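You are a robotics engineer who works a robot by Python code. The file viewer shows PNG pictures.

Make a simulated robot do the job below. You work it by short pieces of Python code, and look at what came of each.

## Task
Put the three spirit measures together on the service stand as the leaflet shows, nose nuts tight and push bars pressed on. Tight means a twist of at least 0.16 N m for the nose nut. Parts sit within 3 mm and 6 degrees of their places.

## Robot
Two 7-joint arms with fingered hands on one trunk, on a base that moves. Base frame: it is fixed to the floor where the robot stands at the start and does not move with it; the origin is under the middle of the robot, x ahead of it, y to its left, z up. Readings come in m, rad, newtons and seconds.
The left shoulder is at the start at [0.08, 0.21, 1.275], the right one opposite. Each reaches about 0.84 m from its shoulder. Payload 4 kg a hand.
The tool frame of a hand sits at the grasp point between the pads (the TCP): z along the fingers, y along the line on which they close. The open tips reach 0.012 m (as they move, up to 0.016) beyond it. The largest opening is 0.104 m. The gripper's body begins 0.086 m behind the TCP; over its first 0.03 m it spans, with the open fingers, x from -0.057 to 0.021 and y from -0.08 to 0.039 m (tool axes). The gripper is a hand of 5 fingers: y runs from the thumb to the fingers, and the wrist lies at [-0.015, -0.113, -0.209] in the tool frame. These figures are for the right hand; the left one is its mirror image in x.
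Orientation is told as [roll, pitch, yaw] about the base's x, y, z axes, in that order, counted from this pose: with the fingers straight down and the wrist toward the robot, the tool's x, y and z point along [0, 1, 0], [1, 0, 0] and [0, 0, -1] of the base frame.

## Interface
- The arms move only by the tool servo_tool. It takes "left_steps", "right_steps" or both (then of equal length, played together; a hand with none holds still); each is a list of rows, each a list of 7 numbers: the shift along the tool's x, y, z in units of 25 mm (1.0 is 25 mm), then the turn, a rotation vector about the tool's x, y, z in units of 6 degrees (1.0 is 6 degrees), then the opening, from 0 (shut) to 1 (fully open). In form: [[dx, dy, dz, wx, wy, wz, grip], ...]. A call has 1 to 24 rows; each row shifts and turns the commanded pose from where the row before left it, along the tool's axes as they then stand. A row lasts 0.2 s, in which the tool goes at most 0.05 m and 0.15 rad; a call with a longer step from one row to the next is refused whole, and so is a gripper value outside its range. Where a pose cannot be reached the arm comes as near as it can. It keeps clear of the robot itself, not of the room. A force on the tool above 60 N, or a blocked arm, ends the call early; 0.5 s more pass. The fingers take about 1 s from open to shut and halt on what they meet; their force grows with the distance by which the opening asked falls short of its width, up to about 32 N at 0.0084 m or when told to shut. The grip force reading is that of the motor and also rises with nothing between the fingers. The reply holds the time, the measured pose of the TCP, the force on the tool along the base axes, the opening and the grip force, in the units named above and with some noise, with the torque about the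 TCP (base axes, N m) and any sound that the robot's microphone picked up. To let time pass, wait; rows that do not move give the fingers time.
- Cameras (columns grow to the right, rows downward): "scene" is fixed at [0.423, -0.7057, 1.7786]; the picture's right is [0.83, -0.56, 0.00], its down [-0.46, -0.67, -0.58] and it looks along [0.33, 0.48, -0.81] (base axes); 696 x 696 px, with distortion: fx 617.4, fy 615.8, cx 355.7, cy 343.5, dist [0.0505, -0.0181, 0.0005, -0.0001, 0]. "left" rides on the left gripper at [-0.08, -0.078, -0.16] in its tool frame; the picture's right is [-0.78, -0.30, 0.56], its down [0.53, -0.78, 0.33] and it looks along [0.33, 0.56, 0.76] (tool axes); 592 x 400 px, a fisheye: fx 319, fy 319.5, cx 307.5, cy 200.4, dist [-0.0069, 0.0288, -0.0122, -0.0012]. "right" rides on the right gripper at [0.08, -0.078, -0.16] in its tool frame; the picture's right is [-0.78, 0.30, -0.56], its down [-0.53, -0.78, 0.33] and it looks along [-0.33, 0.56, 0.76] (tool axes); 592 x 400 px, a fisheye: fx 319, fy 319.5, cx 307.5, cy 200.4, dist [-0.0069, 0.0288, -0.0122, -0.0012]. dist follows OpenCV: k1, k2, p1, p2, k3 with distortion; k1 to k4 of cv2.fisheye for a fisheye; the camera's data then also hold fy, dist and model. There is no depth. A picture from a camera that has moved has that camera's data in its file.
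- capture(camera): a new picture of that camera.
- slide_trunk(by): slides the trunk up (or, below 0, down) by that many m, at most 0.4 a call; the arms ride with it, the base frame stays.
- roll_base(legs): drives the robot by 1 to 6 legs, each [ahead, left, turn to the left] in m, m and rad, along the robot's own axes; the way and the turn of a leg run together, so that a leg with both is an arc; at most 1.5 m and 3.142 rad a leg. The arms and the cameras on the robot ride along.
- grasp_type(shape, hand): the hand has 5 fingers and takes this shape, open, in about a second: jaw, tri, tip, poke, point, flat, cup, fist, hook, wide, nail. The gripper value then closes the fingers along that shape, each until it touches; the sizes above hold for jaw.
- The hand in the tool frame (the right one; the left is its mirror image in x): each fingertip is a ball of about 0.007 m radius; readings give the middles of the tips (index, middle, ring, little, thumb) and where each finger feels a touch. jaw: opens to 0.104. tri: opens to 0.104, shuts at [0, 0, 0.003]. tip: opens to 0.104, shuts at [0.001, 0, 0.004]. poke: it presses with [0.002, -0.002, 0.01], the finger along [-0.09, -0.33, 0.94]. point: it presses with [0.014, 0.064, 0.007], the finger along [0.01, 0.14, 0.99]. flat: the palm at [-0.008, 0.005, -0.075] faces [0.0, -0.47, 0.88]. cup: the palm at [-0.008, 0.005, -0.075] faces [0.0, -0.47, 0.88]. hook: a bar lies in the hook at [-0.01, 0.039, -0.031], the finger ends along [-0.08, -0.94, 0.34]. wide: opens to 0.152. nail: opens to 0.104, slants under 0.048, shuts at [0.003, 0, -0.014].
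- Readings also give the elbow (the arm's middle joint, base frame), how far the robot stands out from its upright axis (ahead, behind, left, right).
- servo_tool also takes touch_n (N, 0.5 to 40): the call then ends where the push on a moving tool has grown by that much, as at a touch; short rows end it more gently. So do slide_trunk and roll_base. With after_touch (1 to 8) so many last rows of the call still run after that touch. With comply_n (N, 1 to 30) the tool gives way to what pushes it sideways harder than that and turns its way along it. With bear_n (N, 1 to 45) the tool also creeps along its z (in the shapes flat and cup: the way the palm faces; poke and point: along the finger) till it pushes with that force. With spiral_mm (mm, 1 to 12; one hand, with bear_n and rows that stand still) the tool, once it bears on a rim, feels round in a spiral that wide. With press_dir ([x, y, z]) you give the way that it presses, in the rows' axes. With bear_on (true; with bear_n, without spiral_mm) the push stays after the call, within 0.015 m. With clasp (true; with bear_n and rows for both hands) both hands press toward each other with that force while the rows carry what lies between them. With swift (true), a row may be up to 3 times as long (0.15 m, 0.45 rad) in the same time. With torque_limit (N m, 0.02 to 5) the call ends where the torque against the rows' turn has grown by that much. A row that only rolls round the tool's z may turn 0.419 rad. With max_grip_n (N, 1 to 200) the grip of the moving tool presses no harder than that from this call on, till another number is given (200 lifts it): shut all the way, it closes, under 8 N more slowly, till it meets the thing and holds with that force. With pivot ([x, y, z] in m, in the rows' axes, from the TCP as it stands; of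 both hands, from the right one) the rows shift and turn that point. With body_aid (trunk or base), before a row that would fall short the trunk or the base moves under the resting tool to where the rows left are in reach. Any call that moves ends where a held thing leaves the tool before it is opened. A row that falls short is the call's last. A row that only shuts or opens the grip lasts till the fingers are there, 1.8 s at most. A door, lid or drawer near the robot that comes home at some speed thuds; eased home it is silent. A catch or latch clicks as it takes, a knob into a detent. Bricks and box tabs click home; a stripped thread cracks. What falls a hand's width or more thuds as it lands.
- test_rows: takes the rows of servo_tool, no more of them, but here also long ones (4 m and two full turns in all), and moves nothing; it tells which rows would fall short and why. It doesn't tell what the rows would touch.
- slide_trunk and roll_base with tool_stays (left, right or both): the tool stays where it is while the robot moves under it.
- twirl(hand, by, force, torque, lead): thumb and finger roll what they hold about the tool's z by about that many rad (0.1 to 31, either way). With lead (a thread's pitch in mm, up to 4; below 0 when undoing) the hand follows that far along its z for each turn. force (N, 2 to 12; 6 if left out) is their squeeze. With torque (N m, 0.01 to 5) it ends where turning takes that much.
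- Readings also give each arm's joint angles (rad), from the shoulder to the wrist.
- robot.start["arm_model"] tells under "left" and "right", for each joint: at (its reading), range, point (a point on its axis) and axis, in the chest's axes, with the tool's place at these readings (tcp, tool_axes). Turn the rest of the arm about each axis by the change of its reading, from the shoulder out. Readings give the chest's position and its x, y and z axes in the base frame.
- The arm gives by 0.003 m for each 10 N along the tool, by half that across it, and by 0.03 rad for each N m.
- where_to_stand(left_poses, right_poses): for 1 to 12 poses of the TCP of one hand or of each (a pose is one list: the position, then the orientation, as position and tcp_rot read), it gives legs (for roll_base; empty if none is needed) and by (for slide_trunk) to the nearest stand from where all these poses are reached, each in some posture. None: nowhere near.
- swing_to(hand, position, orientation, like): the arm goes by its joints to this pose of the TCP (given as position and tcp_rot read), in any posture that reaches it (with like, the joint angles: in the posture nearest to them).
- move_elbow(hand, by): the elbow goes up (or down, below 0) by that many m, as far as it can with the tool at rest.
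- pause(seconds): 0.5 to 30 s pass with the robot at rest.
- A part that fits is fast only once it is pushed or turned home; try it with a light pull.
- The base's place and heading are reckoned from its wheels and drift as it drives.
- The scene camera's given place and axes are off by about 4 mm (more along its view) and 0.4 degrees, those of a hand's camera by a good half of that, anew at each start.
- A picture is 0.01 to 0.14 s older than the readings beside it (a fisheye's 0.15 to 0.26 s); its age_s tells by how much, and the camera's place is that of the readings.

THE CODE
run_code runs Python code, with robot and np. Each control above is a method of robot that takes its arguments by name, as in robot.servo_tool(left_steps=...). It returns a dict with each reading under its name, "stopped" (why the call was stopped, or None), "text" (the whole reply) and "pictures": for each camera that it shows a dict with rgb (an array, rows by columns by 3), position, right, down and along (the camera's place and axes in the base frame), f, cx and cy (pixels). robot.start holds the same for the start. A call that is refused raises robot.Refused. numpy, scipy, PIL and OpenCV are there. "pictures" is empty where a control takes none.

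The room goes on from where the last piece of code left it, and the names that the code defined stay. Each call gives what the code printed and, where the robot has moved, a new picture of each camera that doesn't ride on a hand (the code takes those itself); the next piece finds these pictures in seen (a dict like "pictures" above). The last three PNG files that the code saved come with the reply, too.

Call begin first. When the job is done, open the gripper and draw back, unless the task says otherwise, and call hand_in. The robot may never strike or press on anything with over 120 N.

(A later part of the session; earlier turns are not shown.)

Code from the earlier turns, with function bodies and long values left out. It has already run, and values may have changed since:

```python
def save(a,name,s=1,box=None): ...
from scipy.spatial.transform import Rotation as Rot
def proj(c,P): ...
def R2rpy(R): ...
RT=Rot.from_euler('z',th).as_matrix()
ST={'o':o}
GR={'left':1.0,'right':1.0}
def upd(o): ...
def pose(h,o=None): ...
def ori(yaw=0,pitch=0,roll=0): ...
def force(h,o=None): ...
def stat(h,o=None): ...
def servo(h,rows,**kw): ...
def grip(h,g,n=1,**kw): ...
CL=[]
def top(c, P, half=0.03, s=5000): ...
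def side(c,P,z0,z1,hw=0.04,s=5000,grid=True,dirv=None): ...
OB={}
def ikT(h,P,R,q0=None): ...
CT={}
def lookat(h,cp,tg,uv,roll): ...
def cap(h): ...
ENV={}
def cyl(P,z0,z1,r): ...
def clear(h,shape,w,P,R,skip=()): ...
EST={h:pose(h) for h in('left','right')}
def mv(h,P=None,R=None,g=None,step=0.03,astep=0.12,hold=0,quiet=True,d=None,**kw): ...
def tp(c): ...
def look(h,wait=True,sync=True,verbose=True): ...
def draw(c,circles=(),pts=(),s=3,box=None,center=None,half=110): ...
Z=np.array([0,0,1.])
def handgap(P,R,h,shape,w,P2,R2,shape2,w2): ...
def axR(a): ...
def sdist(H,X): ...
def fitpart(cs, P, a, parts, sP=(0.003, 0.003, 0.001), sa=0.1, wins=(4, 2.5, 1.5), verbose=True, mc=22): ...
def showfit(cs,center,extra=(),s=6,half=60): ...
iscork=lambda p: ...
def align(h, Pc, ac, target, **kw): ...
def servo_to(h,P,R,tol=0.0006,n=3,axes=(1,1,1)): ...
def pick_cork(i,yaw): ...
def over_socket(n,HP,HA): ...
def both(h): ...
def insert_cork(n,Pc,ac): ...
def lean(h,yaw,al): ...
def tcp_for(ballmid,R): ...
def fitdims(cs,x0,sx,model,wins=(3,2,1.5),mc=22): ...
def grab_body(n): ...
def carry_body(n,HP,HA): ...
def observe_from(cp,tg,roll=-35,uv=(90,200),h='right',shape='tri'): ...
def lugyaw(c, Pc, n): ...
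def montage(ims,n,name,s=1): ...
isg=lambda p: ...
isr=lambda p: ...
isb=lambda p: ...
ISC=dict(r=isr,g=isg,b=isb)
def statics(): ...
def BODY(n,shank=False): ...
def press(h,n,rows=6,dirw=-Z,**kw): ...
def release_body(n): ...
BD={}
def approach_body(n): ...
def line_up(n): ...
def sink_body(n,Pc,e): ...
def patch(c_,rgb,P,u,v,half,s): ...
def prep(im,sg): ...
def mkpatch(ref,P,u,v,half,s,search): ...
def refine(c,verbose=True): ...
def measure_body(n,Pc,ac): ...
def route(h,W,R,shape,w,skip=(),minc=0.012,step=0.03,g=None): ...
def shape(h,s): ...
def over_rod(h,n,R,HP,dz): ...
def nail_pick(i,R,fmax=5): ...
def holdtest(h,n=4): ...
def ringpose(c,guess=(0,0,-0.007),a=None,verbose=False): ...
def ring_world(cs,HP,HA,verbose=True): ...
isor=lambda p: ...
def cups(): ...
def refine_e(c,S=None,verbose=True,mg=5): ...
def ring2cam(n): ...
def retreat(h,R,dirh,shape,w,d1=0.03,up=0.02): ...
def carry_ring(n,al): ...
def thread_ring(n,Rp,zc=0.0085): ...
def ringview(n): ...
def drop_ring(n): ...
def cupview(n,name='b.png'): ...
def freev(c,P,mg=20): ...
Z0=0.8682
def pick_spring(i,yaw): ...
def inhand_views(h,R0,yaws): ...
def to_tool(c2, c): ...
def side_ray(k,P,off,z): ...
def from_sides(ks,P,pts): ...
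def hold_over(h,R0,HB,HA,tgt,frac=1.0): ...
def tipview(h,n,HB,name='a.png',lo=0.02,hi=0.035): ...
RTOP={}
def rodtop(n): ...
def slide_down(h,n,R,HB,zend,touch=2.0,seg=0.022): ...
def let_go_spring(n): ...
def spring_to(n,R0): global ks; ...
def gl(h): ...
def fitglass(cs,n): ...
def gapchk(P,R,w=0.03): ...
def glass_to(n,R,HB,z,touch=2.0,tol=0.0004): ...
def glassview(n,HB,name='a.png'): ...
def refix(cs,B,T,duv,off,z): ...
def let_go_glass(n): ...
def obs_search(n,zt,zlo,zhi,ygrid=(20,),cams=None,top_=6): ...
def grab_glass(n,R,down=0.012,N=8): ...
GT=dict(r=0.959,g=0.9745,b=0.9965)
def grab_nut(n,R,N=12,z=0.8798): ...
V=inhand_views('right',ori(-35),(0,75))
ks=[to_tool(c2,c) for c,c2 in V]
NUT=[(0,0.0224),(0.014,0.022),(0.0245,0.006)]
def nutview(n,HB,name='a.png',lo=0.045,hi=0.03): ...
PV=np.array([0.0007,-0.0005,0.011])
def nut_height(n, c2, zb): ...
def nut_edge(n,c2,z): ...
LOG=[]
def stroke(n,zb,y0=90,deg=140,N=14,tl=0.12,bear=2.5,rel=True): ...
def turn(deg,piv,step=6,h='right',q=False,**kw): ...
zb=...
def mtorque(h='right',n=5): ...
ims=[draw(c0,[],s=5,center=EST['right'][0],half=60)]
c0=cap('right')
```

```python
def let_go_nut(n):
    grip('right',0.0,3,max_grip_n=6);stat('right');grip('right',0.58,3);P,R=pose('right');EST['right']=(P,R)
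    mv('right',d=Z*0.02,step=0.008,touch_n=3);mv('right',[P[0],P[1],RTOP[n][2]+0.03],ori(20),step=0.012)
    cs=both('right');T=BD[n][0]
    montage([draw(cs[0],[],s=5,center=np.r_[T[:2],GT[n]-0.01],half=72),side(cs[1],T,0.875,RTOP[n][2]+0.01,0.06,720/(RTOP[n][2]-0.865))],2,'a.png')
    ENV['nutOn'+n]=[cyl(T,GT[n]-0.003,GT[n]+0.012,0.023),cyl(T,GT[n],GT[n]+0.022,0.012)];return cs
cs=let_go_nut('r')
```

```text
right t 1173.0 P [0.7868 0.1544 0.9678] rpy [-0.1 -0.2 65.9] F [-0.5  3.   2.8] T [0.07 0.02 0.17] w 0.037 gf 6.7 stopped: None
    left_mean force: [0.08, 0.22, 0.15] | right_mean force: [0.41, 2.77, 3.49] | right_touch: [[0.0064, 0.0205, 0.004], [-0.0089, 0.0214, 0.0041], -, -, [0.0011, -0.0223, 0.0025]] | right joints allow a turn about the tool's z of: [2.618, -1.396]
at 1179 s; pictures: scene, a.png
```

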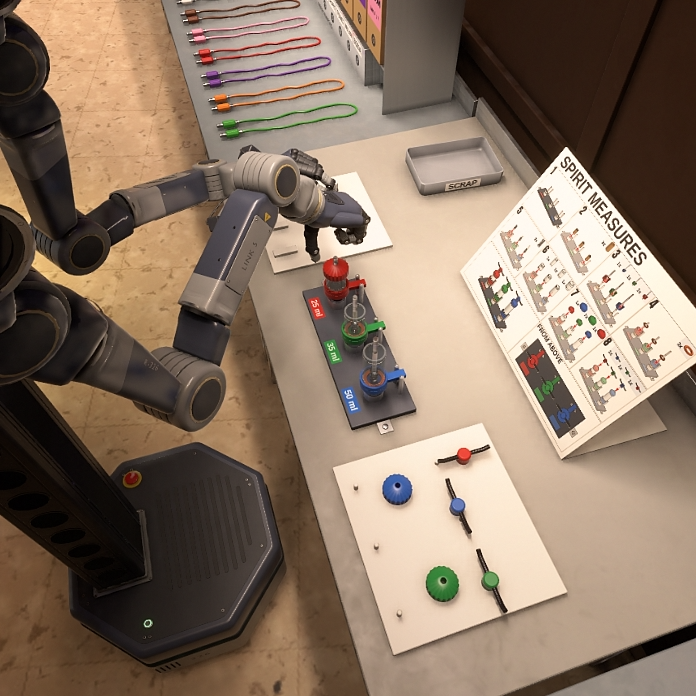

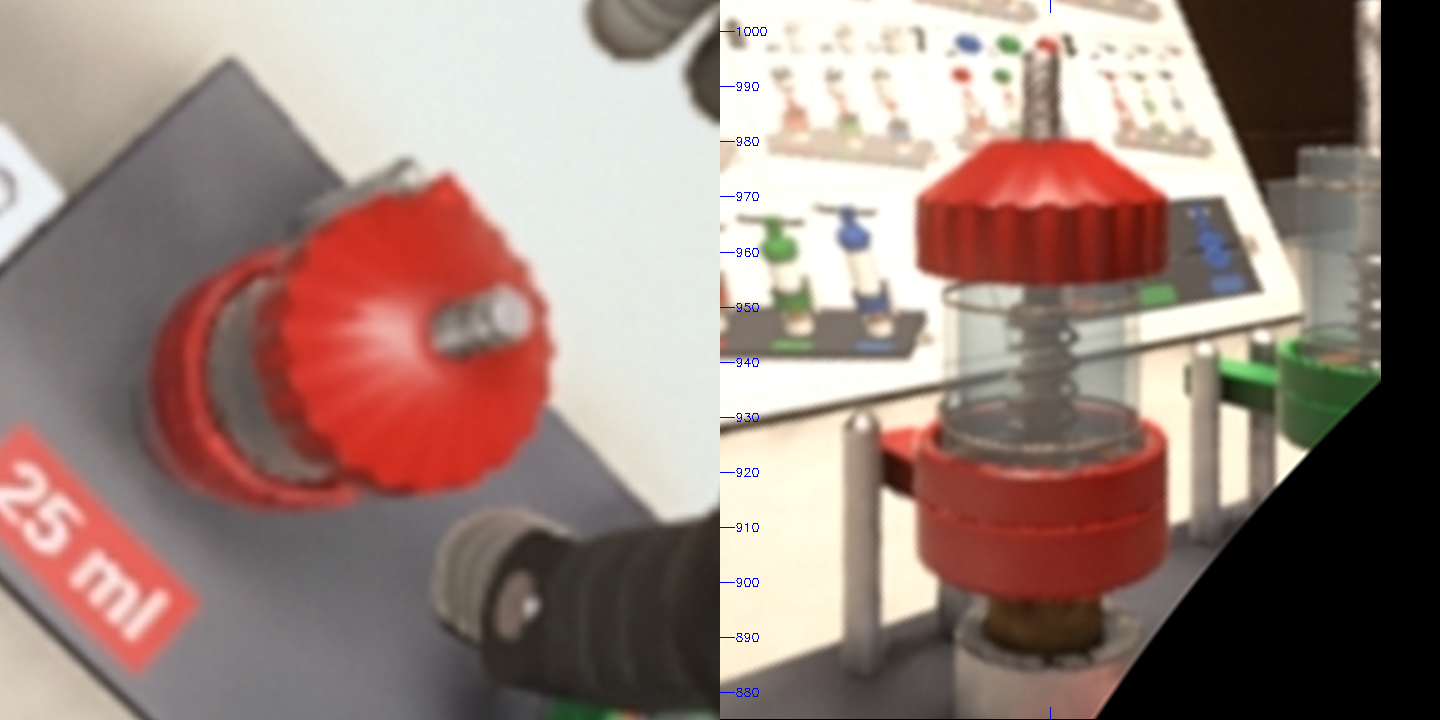

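```python
P=OB['nutg'].copy()
for yaw in (-90,-70,-50,-30,0,20):
    Pg=np.r_[P[:2],0.8795];print(yaw,clear('right','tri',0.06,Pg,ori(yaw),('nutg','table'))[:2],np.round(ikT('right',Pg,ori(yaw))[1:3],3))
R=ori(-50)
route('right',[[0.87,0.10,1.05],[0.89,-0.12,1.05],P+Z*0.09],[ori(20),ori(0),R],'tri',0.06,g=0.6,minc=0.008)
def obs_search(n,zt,zlo,zhi,zh,ygrid=(-50,-20,20,55,90),top_=8,mingap=0.025):
    T=np.r_[BD[n][0][:2],zt];res=[]
    for az in (120,135,150):
      for dist in (0.22,0.25):
        for cz in (0.99,1.02,1.05,1.08):
          for roll in (20,45,70):
            for uv in ((510,200),(540,200)):
                cp=np.r_[T[0]+dist*np.cos(np.radians(az)),T[1]+dist*np.sin(np.radians(az)),cz]
                Po,Ro=lookat('left',cp,T,uv,roll);cl=clear('left','tri',0.02,Po,Ro)[0]
                if cl<0.022:continue
                t,Rct=CT['left'];k=dict(CL[0]);k['position']=cp;k['right'],k['down'],k['along']=(Ro@Rct).T
                uvs=proj(k,np.array([[T[0],T[1],zlo],[T[0],T[1],zhi]]))
                if uvs.min()<25 or uvs[:,0].max()>572 or uvs[:,1].max()>375:continue
                gp=min([handgap(Po,Ro,'left','tri',0.02,np.r_[T[:2],zh],ori(y),'tri',0.06) for y in ygrid]+[handgap(Po,Ro,'left','tri',0.02,np.r_[T[:2],zh+0.06],ori(40),'tri',0.06)])
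                if gp<mingap:continue
                _,e,mg,_=ikT('left',Po,Ro)
                if e>0.001 or mg<0.2:continue
                res.append((abs(cz-zt)+0.5*dist+uv[0]*1e-4,az,dist,cz,roll,uv,float(cl),float(round(gp,3)),float(round(mg,2)),Po,Ro))
    res.sort(key=lambda x:x[0])
    for i,r_ in enumerate(res[:top_]):print(i,r_[1:10])
    return res
res=obs_search('g',0.995,0.955,1.04,0.985)
```

```text
-90 (np.float64(0.0417), 'barg') [0.    0.923]
-70 (np.float64(0.0279), 'barg') [0.    0.996]
-50 (np.float64(0.0133), 'barg') [0.    1.064]
-30 (np.float64(0.0045), 'barg') [0.    1.079]
0 (np.float64(0.0044), 'barg') [0.   0.91]
20 (np.float64(0.0089), 'barg') [0.    0.759]
route [(0.0296, 'bodyr'), (0.0493, 'bodyb'), (0.0791, 'bodyb')]
0 (120, 0.22, 0.99, 45, (510, 200), 0.0428, 0.034, 0.52, array([0.8449, 0.1554, 1.0466]))
1 (135, 0.22, 0.99, 45, (510, 200), 0.0281, 0.03, 0.6, array([0.8151, 0.1665, 1.0466]))
2 (150, 0.22, 0.99, 45, (510, 200), 0.0279, 0.034, 0.46, array([0.7834, 0.1696, 1.0466]))
3 (120, 0.22, 0.99, 20, (540, 200), 0.0305, 0.076, 0.61, array([0.8623, 0.1769, 1.0025]))
4 (120, 0.25, 0.99, 20, (510, 200), 0.0276, 0.073, 0.57, array([0.8414, 0.1867, 0.9975]))
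5 (120, 0.25, 0.99, 45, (510, 200), 0.0501, 0.036, 0.49, array([0.8299, 0.1812, 1.0461]))
6 (135, 0.25, 0.99, 45, (510, 200), 0.0403, 0.041, 0.66, array([0.794 , 0.1876, 1.0461]))
7 (150, 0.25, 0.99, 45, (510, 200), 0.0448, 0.036, 0.5, array([0.7576, 0.1845, 1.0461]))
at 1185 s; pictures: scene
```

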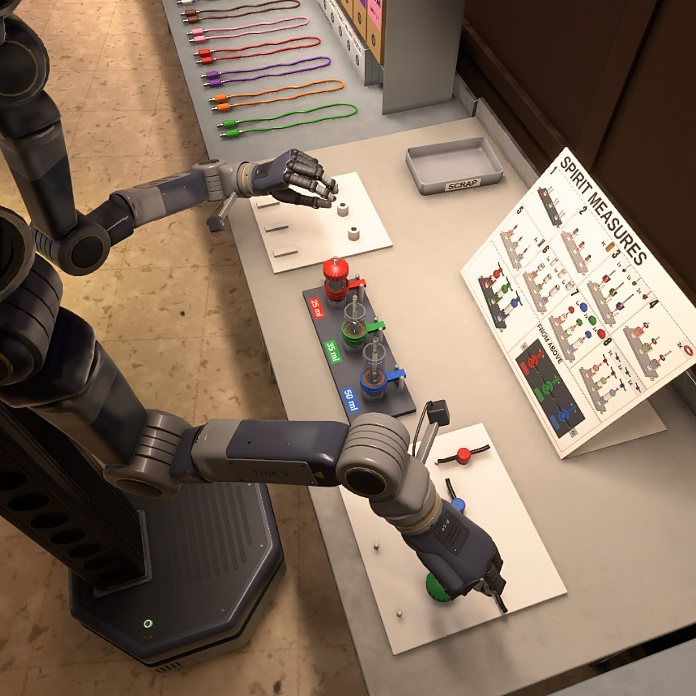

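```python
Po,Ro=res[3][9:11];Pl,Rl=EST['left']
route('left',[Pl+Z*0.03,np.r_[Po[:2],Pl[2]+0.03],Po],[Rl,Ro,Ro],'tri',0.02)
HB,HA=grab_nut('g',ori(-65));print(HB,HA)
```

```text
route [(0.0848, 'table'), (0.0605, 'bodyr'), (0.0305, 'ridges')]
route [(0.022, 'nutg')]
servo err mm [-0.1 -0.2  1.2] tries 1
servo err mm [-0.2 -0.9 -0.4] tries 2
fit [ 0.7788 -0.3798  0.8682] tilt deg [-0.  -2.1] dr -0.01 n [[115]] med 0.28
right t 1199.4 P [ 0.7783 -0.3797  0.8803] rpy [ -0.   -0.1 -65.1] F [-0.2  0.2 -0.4] T [-0.04 -0.02  0.01] w 0.0372 gf 11.8 stopped: None
    left_mean force: [0.02, -0.33, -0.02] | right_mean force: [0.05, 0.25, -0.01] | right_touch: [[0.0081, 0.0194, 0.004], [-0.0085, 0.0194, 0.0035], -, -, [0.0024, -0.0239, 0.0032]]
[[0.0092, 0.0258, 0.0043], [-0.0088, 0.0233, 0.0039], [-0.0256, -0.0047, -0.0653], [-0.0373, -0.0061, -0.0695], [0.001, -0.0291, 0.004]]
no landmarks
seen pose [ 0.7775 -0.3794  0.88  ] [ -0.05  -0.06 -65.05] seen-cmd [-1.3  0.4  0.2]
fit [ 0.7778 -0.378   0.8682] tilt deg [-0.7 -1.3] dr 0.02 n [[112]] med 0.245
[ 0.0009 -0.0011  0.0118] [-0.0221  0.017  -0.9996]
at 1200 s; pictures: scene, a.png
```

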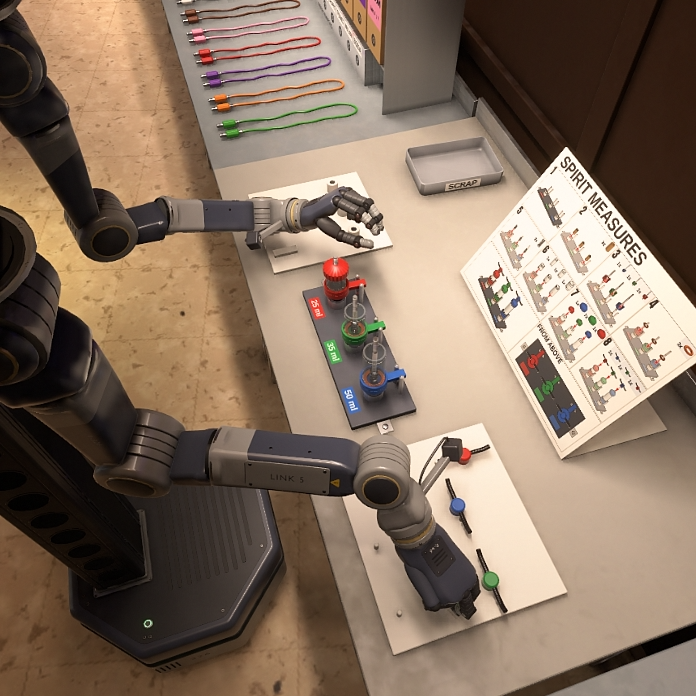

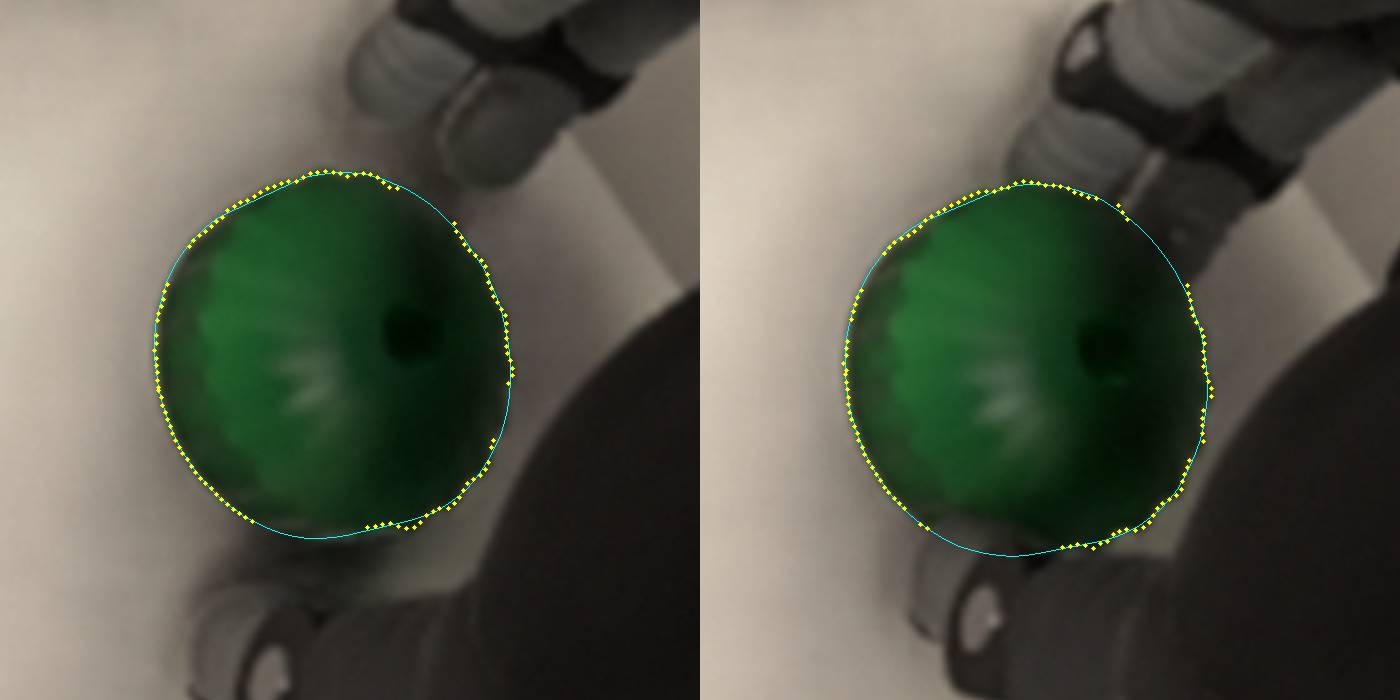

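```python
def carry_nut(n,W,Rl_):
    global ks,V
    print([gapchk(w,r_,0.04) for w,r_ in zip(W,Rl_)]);assert min(gapchk(w,r_,0.04) for w,r_ in zip(W,Rl_))>0.02
    route('right',W,Rl_,'tri',0.04,step=0.02,minc=0.008)
    V=inhand_views('right',ori(-35),(0,75));ks=[to_tool(c2,c) for c,c2 in V];out=[]
    for cs in V:
        Pt,Rt=tp(cs[0]);Pc,ac=fitpart(list(cs),Pt+Rt@HB,Z,[(NUT,ISC[n])],sP=(.003,.003,.002));print(Rt.T@(Pc-Pt),Rt.T@ac);out.append(Rt.T@(Pc-Pt))
    montage([side(k,np.zeros(3),-0.045,0.02,0.033,11000) for k in ks],2,'b.png');print([(c['nlm'],c2['nlm']) for c,c2 in V]);return out
NUT=[(0,0.0224),(0.014,0.022),(0.0235,0.007)]
mv('right',d=Z*0.012,step=0.004);holdtest('right',1);del ENV['nutg']
P=EST['right'][0];T=np.r_[RTOP['g'][:2],1.045]
out=carry_nut('g',[[P[0],P[1],0.95],[0.88,-0.17,0.98],[0.885,-0.05,1.045],[0.865,0.01,1.048],T],[ori(-65),ori(-10),ori(10),ori(10),ori(0)])
```

```text
0.0359 11.9 [[0.0078, 0.0196, 0.004], [-0.0073, 0.0198, 0.0037], None, None, [0.002, -0.0236, 0.0027]] None
[np.float64(0.417), np.float64(0.249), np.float64(0.196), np.float64(0.134), np.float64(0.108)]
route [(0.014, 'table'), (0.0578, 'barg'), (0.052, 'bodyb'), (0.0521, 'bodyb'), (0.0249, 'bodyg')]
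right t 1203.5 P [ 0.7758 -0.3776  0.9494] rpy [  0.1  -0.1 -65.1] F [ 0.1  0.  -0.3] T [ 0.02  0.05 -0.01] w 0.0119 gf 0.0 stopped: stopped in row 3 (right hand): the held thing left the tool; the commanded pose is now the measured one
    right joints allow a turn about the tool's z of: [2.443, -3.665] | stopped in row 3 (right hand): the held thing left the tool; the commanded pose is now the measured one
    meas-cmd [-1.6  1.8 -0.6] 0.17
Traceback (most recent call last):
  File "code151", line 12, in <module>
    out=carry_nut('g',[[P[0],P[1],0.95],[0.88,-0.17,0.98],[0.885,-0.05,1.045],[0.865,0.01,1.048],T],[ori(-65),ori(-10),ori(10),ori(10),ori(0)])
  File "code151", line 4, in carry_nut
    route('right',W,Rl_,'tri',0.04,step=0.02,minc=0.008)
    ~~~~~^^^^^^^^^^^^^^^^^^^^^^^^^^^^^^^^^^^^^^^^^^^^^^^
  File "code61", line 8, in route
    if o['stopped']:raise RuntimeError('stopped')
                    ^^^^^^^^^^^^^^^^^^^^^^^^^^^^^
RuntimeError: stopped
at 1204 s; pictures: scene
```

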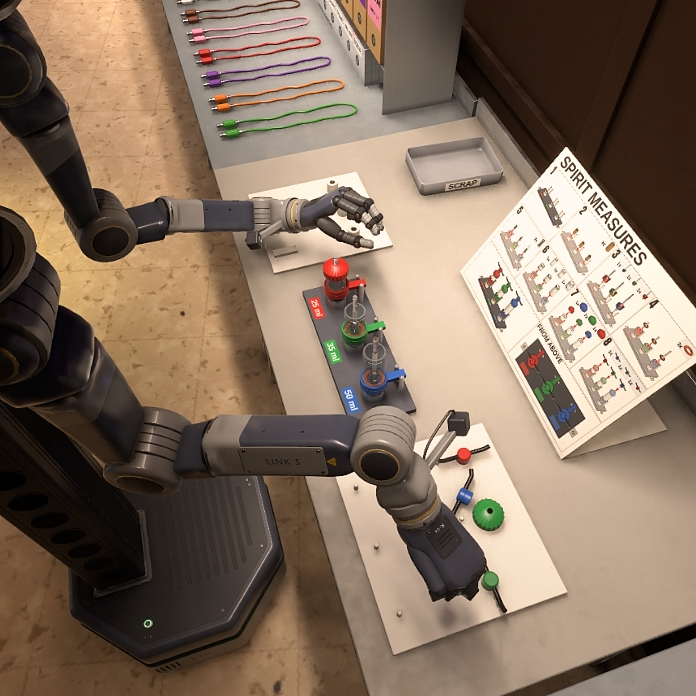

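```python
print(ST['o']['text'][-500:])
grip('right',0.6,2)
route('right',[[0.80,-0.34,1.0],[0.875,-0.31,1.0]],[ori(-50),ori(-30)],'tri',0.06)
c1=look('right');save(c1['rgb'],'a.png',2)
save(top(c1,np.array([0.85,-0.30,0.88]),0.11,4000),'b.png')
```

```text
1.55, -0.482, -1.3, 0.717]
right_elbow: [0.3886, -0.2778, 1.0705]
right joints allow a turn about the tool's z of: [2.443, -3.665]
trunk travel left (down, up): [-0.743, 0.097]
robot x, y, heading: [0.3143, -0.0358, -0.276]
stands out: [0.572, 0.27, 0.347, 0.485]
chest position: [0.3198, -0.0362, 1.3668]
chest axes: [[0.9608, -0.2772, -0.002], [0.2772, 0.9608, 0.0002], [0.0019, -0.0008, 1.0]]
stopped in row 3 (right hand): the held thing left the tool; the commanded pose is now the measured one
route [(0.0598, 'barg'), (0.099, 'barg')]
lm 5 [] d [-0.1  0.3 -0.5 -0.   0.1  0.1] res 0.04
seen pose [ 0.8745 -0.3097  0.9992] [  0.12   0.   -30.05] seen-cmd [-0.5  0.3 -0.8]
at 1208 s; pictures: scene, a.png, b.png
```

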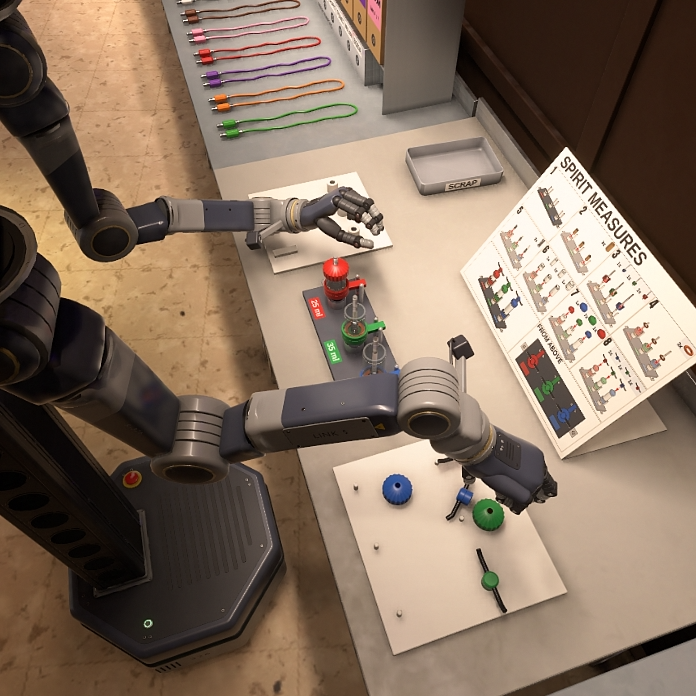

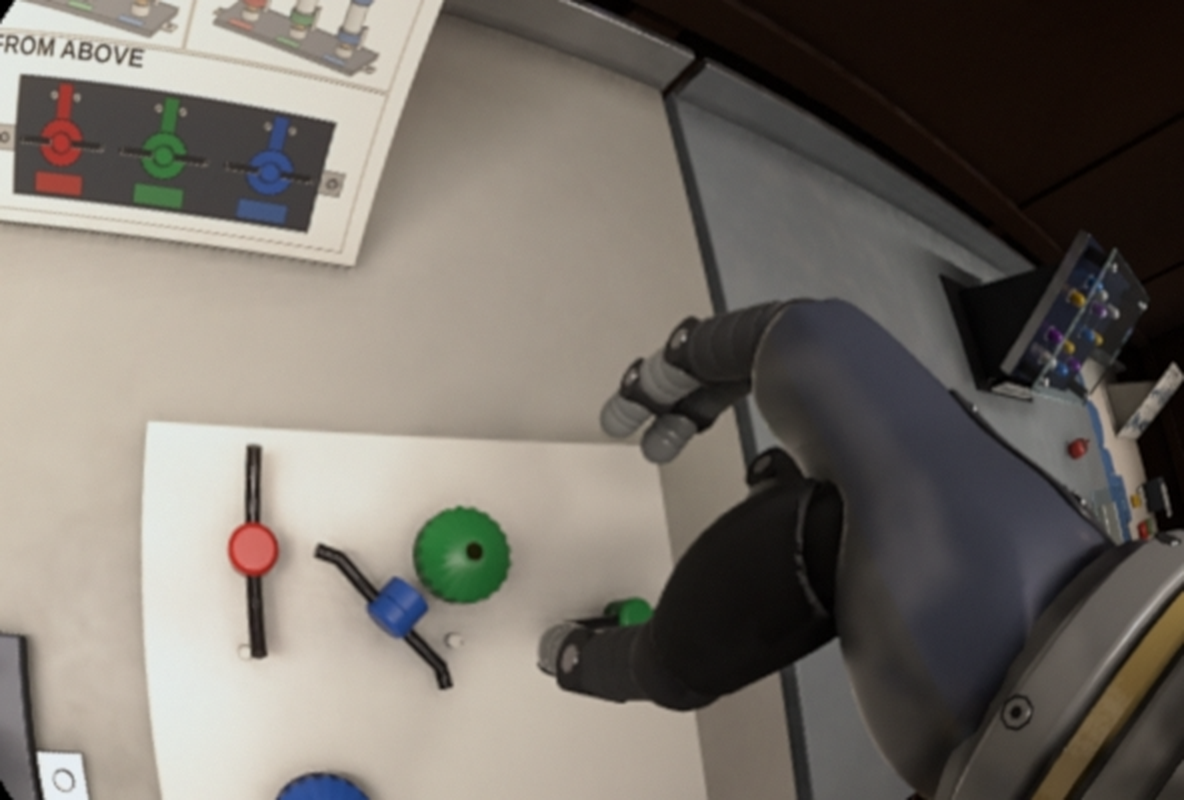

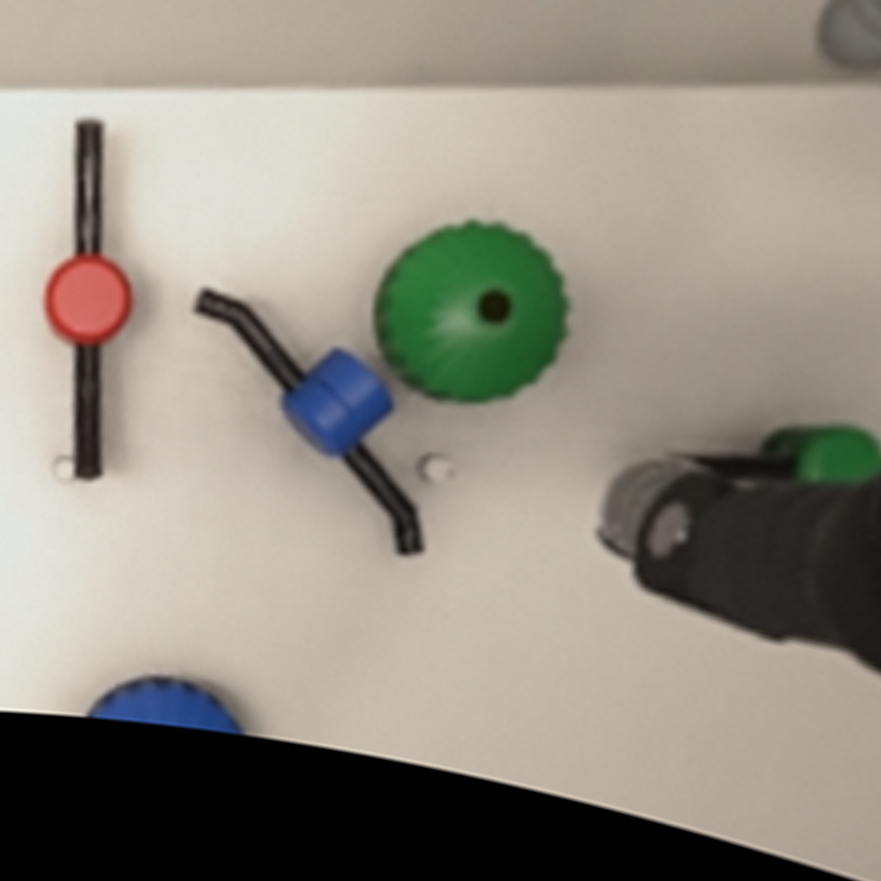

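```python
route('right',[[0.882,-0.309,0.96]],ori(25),'tri',0.06)
c2=look('right')
Pc,ac=fitpart([c1,c2],np.array([0.882,-0.308,Z0]),Z,[(NUT,ISC['g'])],sP=(.005,.005,.0005),wins=(6,3,1.5));OB['nutg']=np.r_[Pc[:2],0.891]
ims=showfit([c1,c2],Pc+Z*0.01,s=5,half=70);montage(ims,2,'a.png')
montage([top(c,np.array([0.86,-0.28,0.878]),0.06,6000) for c in (c1,c2)],2,'b.png')
```

```text
route [(0.0601, 'barb')]
lm 9 [] d [ 0.  -0.  -0.2 -0.2  0.   0.1] res 0.03
seen pose [ 0.8832 -0.3112  0.9601] [-0.15 -0.08 25.17] seen-cmd [ 1.2 -2.2  0.1]
fit [ 0.882  -0.3093  0.8674] tilt deg [ 2.8 -2.1] dr 0.07 n [[103], [106]] med 0.23
at 1211 s; pictures: scene, a.png, b.png
```

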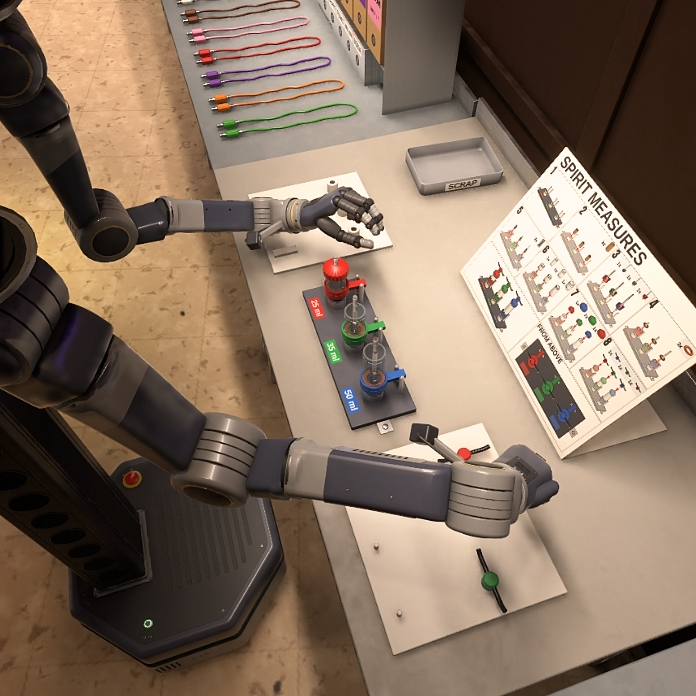

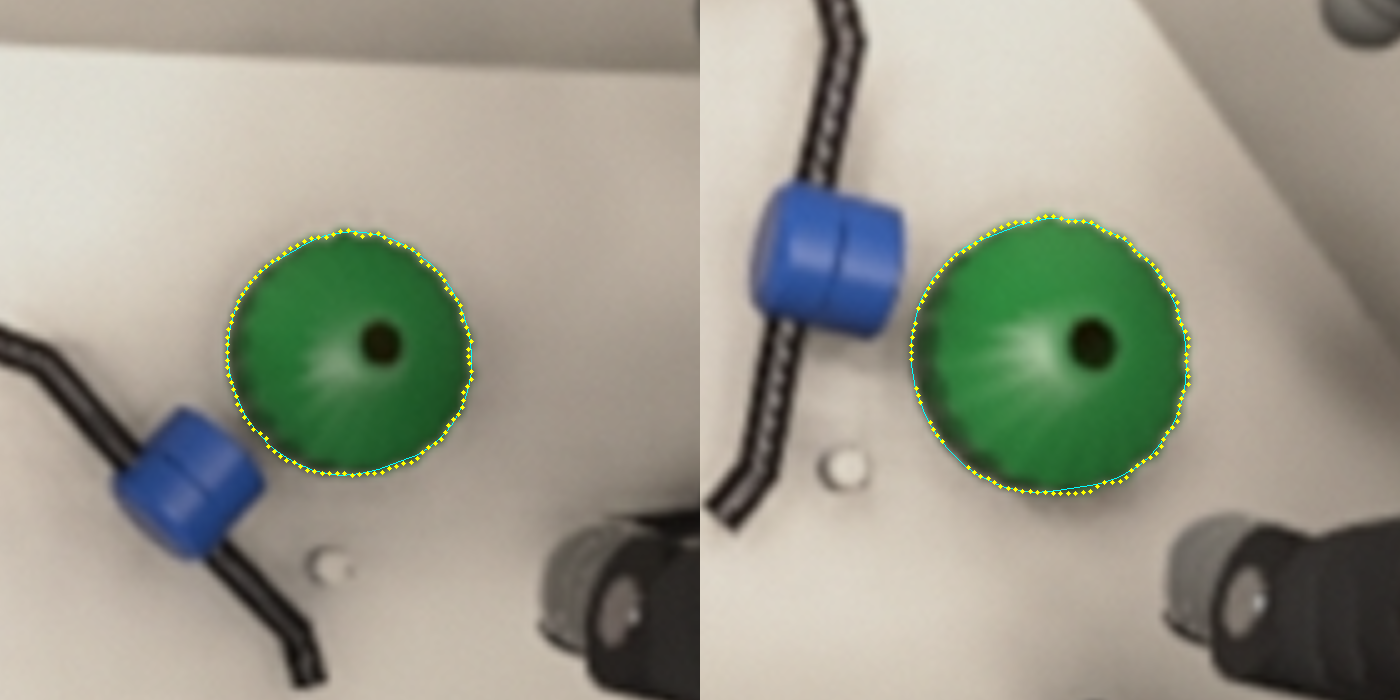

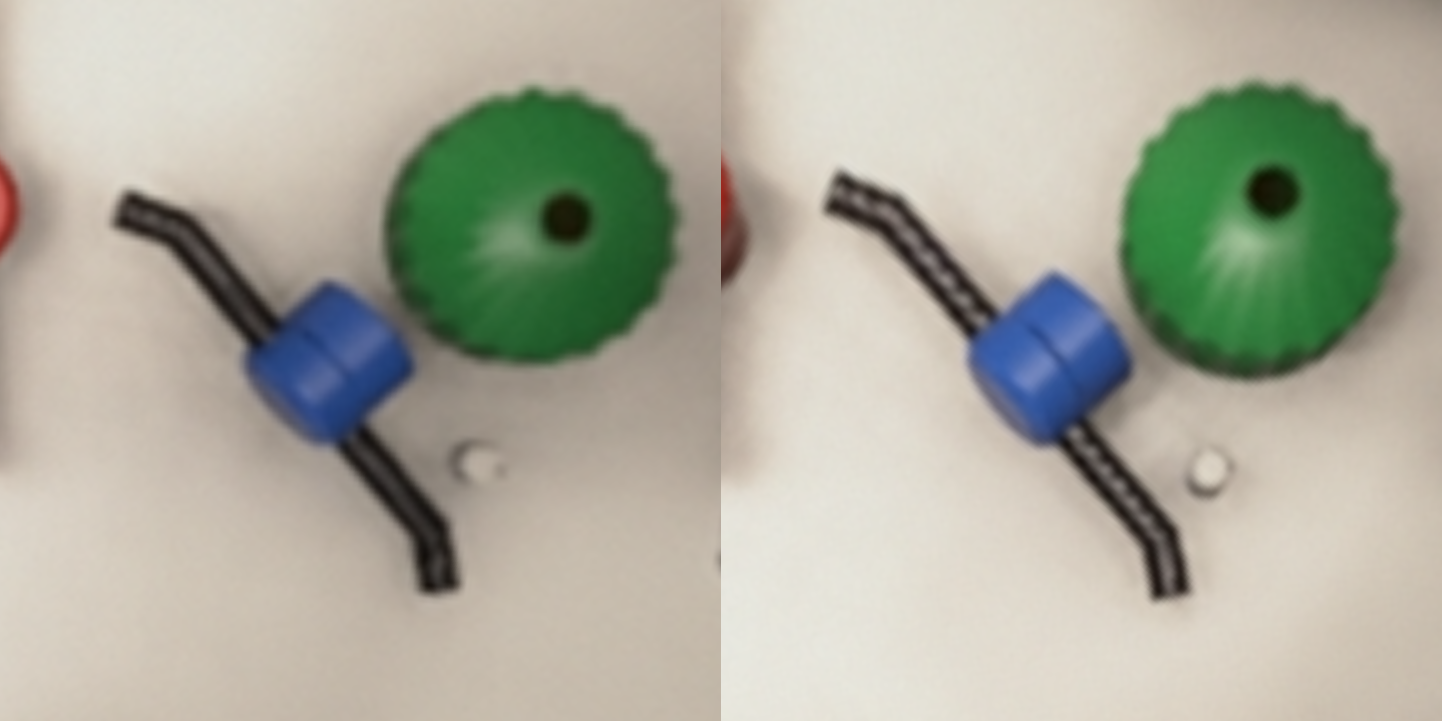

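```python
e0=np.array([0.8865,-0.2395]);e1=np.array([0.8215,-0.2935])
ENV['barb']=[cyl([0.860,-0.2755],0.867,0.89,0.014)]+[cyl(e0+(e1-e0)*t+np.array([0.004,-0.005])*(0<t<1),0.867,0.888,0.005) for t in np.linspace(0,1,12)]
ENV['pegs']=[cyl([0.8425,y],0.867,0.878,0.004) for y in (-0.2995,-0.204)]+[cyl([0.7075,y],0.867,0.878,0.004) for y in (-0.2074,-0.3029,-0.398)]
ENV['nutg']=[cyl(OB['nutg'],0.867,0.883,0.023),cyl(OB['nutg'],0.867,0.892,0.01)]
for yaw in (0,15,25,40):
    Pg=np.r_[OB['nutg'][:2],0.8795];print(yaw,clear('right','tri',0.06,Pg,ori(yaw),('nutg','table'))[:2],np.round(ikT('right',Pg,ori(yaw))[1:3],3))
HB,HA=grab_nut('g',ori(22),N=5);print(HB,HA)
def inhand(n,HB,model=None):
    c=cap('right');Pt,Rt=tp(c);Pc,ac=fitpart([c],Pt+Rt@HB,-Rt[:,2],[(model or NUT,ISC[n])],sP=(.003,.003,.00005),sa=0.002,verbose=False);return Rt.T@(Pc-Pt)
def creep(n,HB,k=5,model=None):
    for i in range(k):
        o=upd(robot.pause(seconds=0.8));x=inhand(n,HB,model);print(o['time'],(x*1000).round(2),o['right_grip_width'],o['right_gripper_force'],[np.round(np.array(t)*1000,1).tolist() for t in o['right_touch'] if t])
    return x
creep('g',HB,2);mv('right',d=Z*0.003,step=0.002);creep('g',HB,4)
```

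```text
0 (np.float64(-0.0009), 'pegs') [0.    1.033]
15 (np.float64(0.0087), 'pegs') [0.    0.934]
25 (np.float64(0.0151), 'pegs') [0.    0.842]
40 (np.float64(0.0082), 'barg') [0.    0.663]
route [(0.0203, 'nutg')]
servo err mm [ 1.2  0.6 -0.6] tries 1
right t 1215.8 P [ 0.8841 -0.3125  0.885 ] rpy [ 0.  -0.1 22. ] F [0.  0.2 0.1] T [ 0.03 -0.06 -0.01] w 0.0627 gf 0.1 stopped: None
    right joints allow a turn about the tool's z of: [2.443, -0.698]
    meas-cmd [ 2.1 -3.2  1.2] 0.06
servo err mm [-0.2 -0.7  0.3] tries 2
fit [ 0.8819 -0.3095  0.8682] tilt deg [ 0.2 -0.1] dr -0.15 n [[119]] med 0.395
right t 1222.1 P [ 0.8823 -0.3092  0.8799] rpy [ 0.  -0.1 22. ] F [ 0.5 -1.2 -0.3] T [ 0.02 -0.    0.03] w 0.038 gf 5.2 stopped: None
    left_mean force: [0.18, -0.25, 0.16] | right_mean force: [0.09, -0.08, -0.19] | right_touch: [[0.0079, 0.0204, 0.0039], [-0.008, 0.0207, 0.0038], -, -, [0.0003, -0.0247, 0.0034]]
[[0.0096, 0.025, 0.0045], [-0.0097, 0.0251, 0.0036], [-0.0246, -0.006, -0.0644], [-0.037, -0.0061, -0.0688], [0.0, -0.0289, 0.0038]]
lm 2 [] d [-0.   0.  -0.6 -0.1  0.2 -0. ] res 0.13
seen pose [ 0.8816 -0.3088  0.8801] [ 0.02 -0.04 22.  ] seen-cmd [-0.3  0.7  0.3]
fit [ 0.8813 -0.3094  0.8681] tilt deg [ 1.2 -1.2] dr -0.02 n [[108]] med 0.27
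[-0.0005 -0.0005  0.012 ] [-0.0276  0.0118 -0.9995]
1223.4 [-0.64 -0.43 12.01] 0.038 5.1 [[7.6, 19.8, 3.7], [-7.6, 19.7, 3.6], [1.8, -24.1, 3.2]]
1224.2 [-0.65 -0.44 12.01] 0.038 4.4 [[8.6, 19.9, 3.5], [-7.6, 19.7, 3.7], [1.3, -24.0, 3.4]]
1225.5 [ 0.04 -0.62 12.01] 0.0389 5.0 [[8.2, 20.0, 4.0], [-7.0, 20.0, 4.4], [1.1, -23.6, 2.1]]
1226.3 [-0.8  -0.58 12.01] 0.0394 4.8 [[8.5, 19.7, 3.6], [-7.0, 20.1, 4.8], [0.9, -24.0, 3.0]]
1227.1 [-0.8  -0.57 12.01] 0.0394 4.7 [[7.8, 20.2, 3.9], [-7.2, 18.9, 3.5], [1.3, -24.1, 2.7]]
1227.9 [-0.51 -0.81 12.01] 0.0369 5.3 [[7.2, 20.5, 4.2], [-7.2, 19.7, 4.0], [2.3, -24.7, 3.0]]
at 1228 s; pictures: scene, a.png
```

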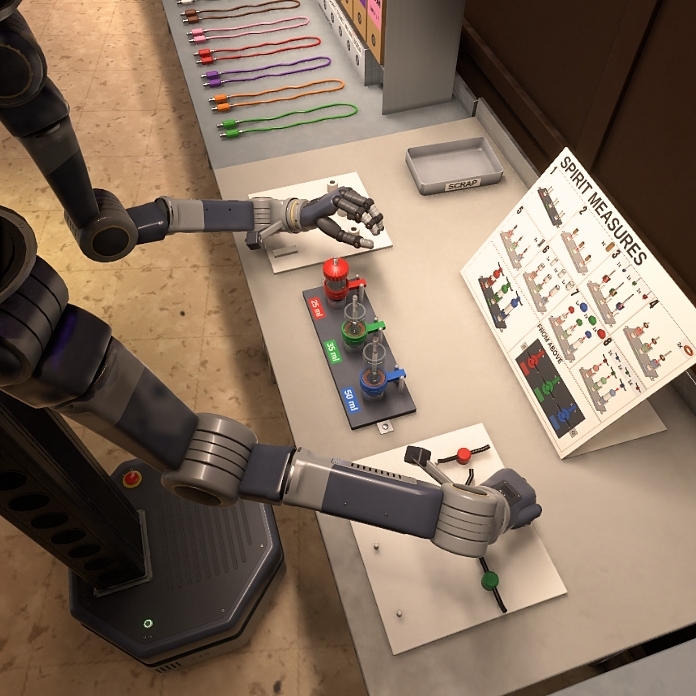

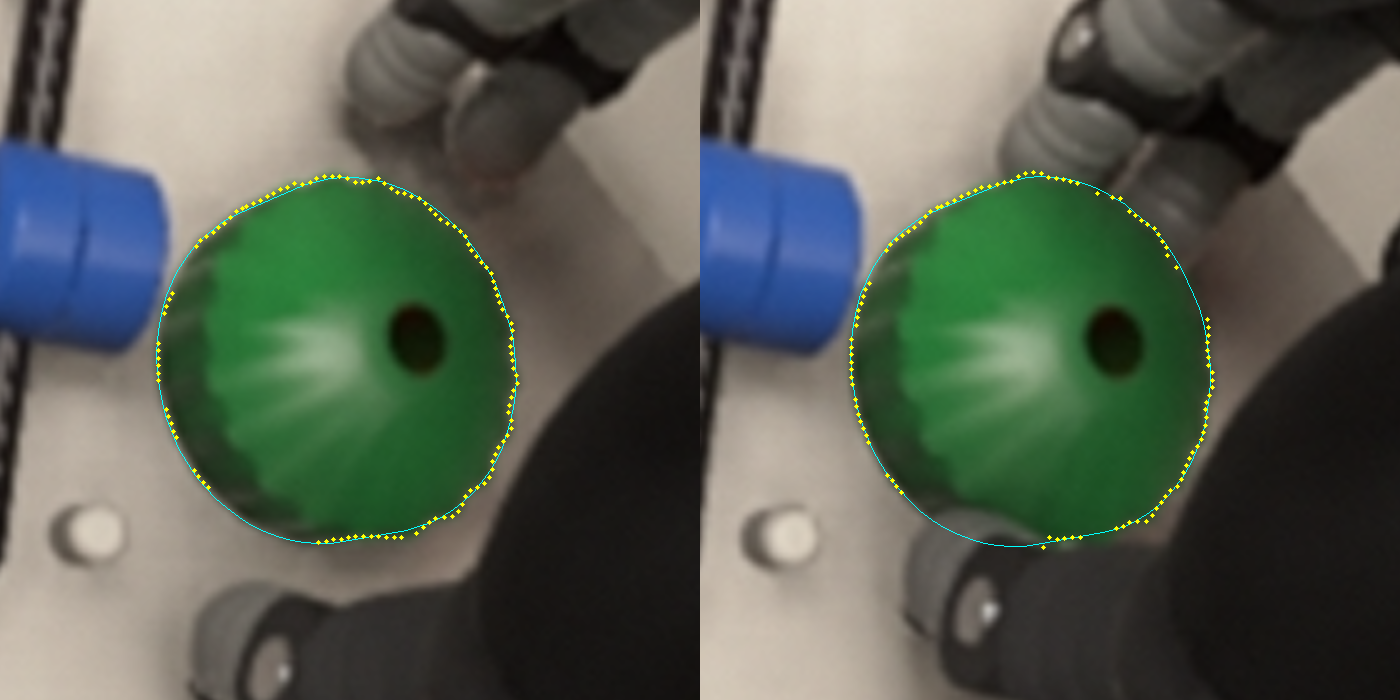

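```python
def carry(n,W,Rl_,HB,w=0.04,model=None,step=0.012,lim=0.0022):
    x0=HB.copy()
    for p_,r_ in zip(W,Rl_):
        assert gapchk(p_,r_,w)>0.02
        route('right',[p_],[r_],'tri',w,step=step,minc=0.006)
        x=inhand(n,x0,model);o=ST['o'];print(o['time'],(x*1000).round(2),o['right_grip_width'],o['right_gripper_force'])
        if abs(x[0]-HB[0])>lim:print('CREEP');return False
        x0=x
    return True
del ENV['nutg'];P=EST['right'][0];HB=np.array([-0.0006,-0.0005,0.012])
ok=carry('g',[[P[0]+0.003,P[1]-0.003,0.912],[0.905,-0.17,0.915],[0.91,0.0,0.94]],[ori(22),ori(10),ori(0)],HB)
```

```text
route [(0.0051, 'table')]
Traceback (most recent call last):
  File "code155", line 11, in <module>
    ok=carry('g',[[P[0]+0.003,P[1]-0.003,0.912],[0.905,-0.17,0.915],[0.91,0.0,0.94]],[ori(22),ori(10),ori(0)],HB)
  File "code155", line 5, in carry
    route('right',[p_],[r_],'tri',w,step=step,minc=0.006)
    ~~~~~^^^^^^^^^^^^^^^^^^^^^^^^^^^^^^^^^^^^^^^^^^^^^^^^
  File "code61", line 5, in route
    print('route',[(float(p_[0]),p_[1]) for p_ in pcs]);assert min(p_[0] for p_ in pcs)>minc
                                                               ^^^^^^^^^^^^^^^^^^^^^^^^^^^^^
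AssertionError
at 1228 s; pictures: none, as the robot has not moved
```

```python
mv('right',d=[0.001,-0.001,0.008],step=0.004)
ok=carry('g',[[P[0]+0.003,P[1]-0.003,0.912],[0.905,-0.17,0.915],[0.91,0.0,0.94]],[ori(22),ori(10),ori(0)],HB)
```

```text
route [(0.0131, 'table')]
1230.0 [-0.55 -0.85 12.  ] 0.0369 4.8
route [(0.0127, 'barb')]
1233.6 [-1.44 -0.88 12.01] 0.0374 3.6
route [(0.029, 'barr')]
1237.2 [-0.47 -1.07 12.  ] 0.0381 3.2
at 1237 s; pictures: scene
```

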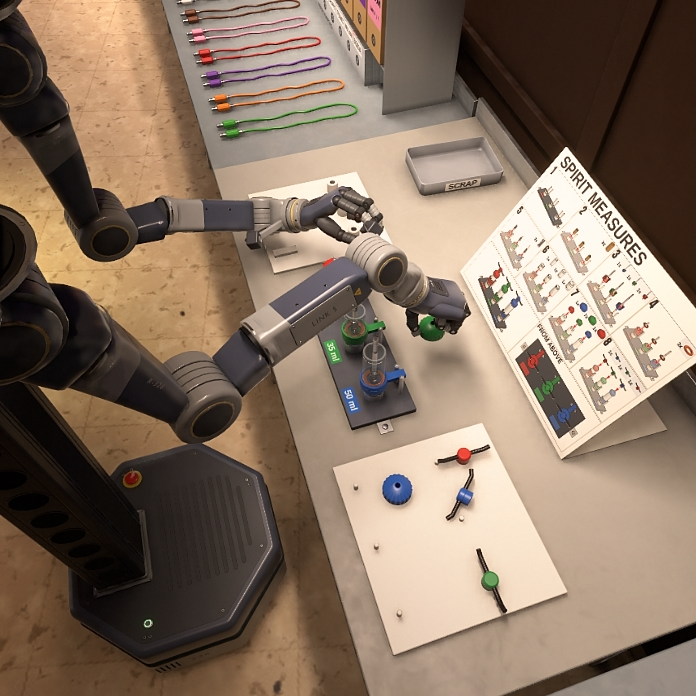

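```python
T=np.r_[RTOP['g'][:2],1.036]
ok=carry('g',[[0.885,0.02,1.038],T],[ori(10),ori(20)],HB);assert ok
Rn=ori(20)
cs=both('right');Pt,Rt=EST['right'];Pc,ac=fitpart(cs,Pt+Rt@HB,Z,[(NUT,ISC['g'])],sP=(.003,.003,.002));HB=Rt.T@(Pc-Pt);print(HB,Rt.T@ac)
montage(showfit(cs,Pc+Z*0.01,s=5,half=60),2,'b.png')
servo_to('right',RTOP['g']+Z*0.003-Rn@HB,Rn,0.0005,4);cs=nutview('g',HB);print(inhand('g',HB))
```

```text
route [(0.0489, 'bodyb')]
1239.4 [-0.37 -0.97 12.  ] 0.0381 3.3
route [(0.0171, 'bodyg')]
1241.6 [-0.39 -0.95 12.  ] 0.0381 3.1
fit [0.7886 0.0479 1.0225] tilt deg [-0.7  0.1] dr -0.04 n [[97], [95]] med 0.275
[-0.0004 -0.0009  0.0117] [ 0.0023 -0.0152 -0.9999]
servo err mm [ 0.3 -0.1  0.1] tries 3
rel [-0.3  0.1  3. ] [21, 8] [ 0.1  0.1 19.9]
[-0.0007 -0.001   0.0117]
at 1247 s; pictures: scene, b.png, a.png
```

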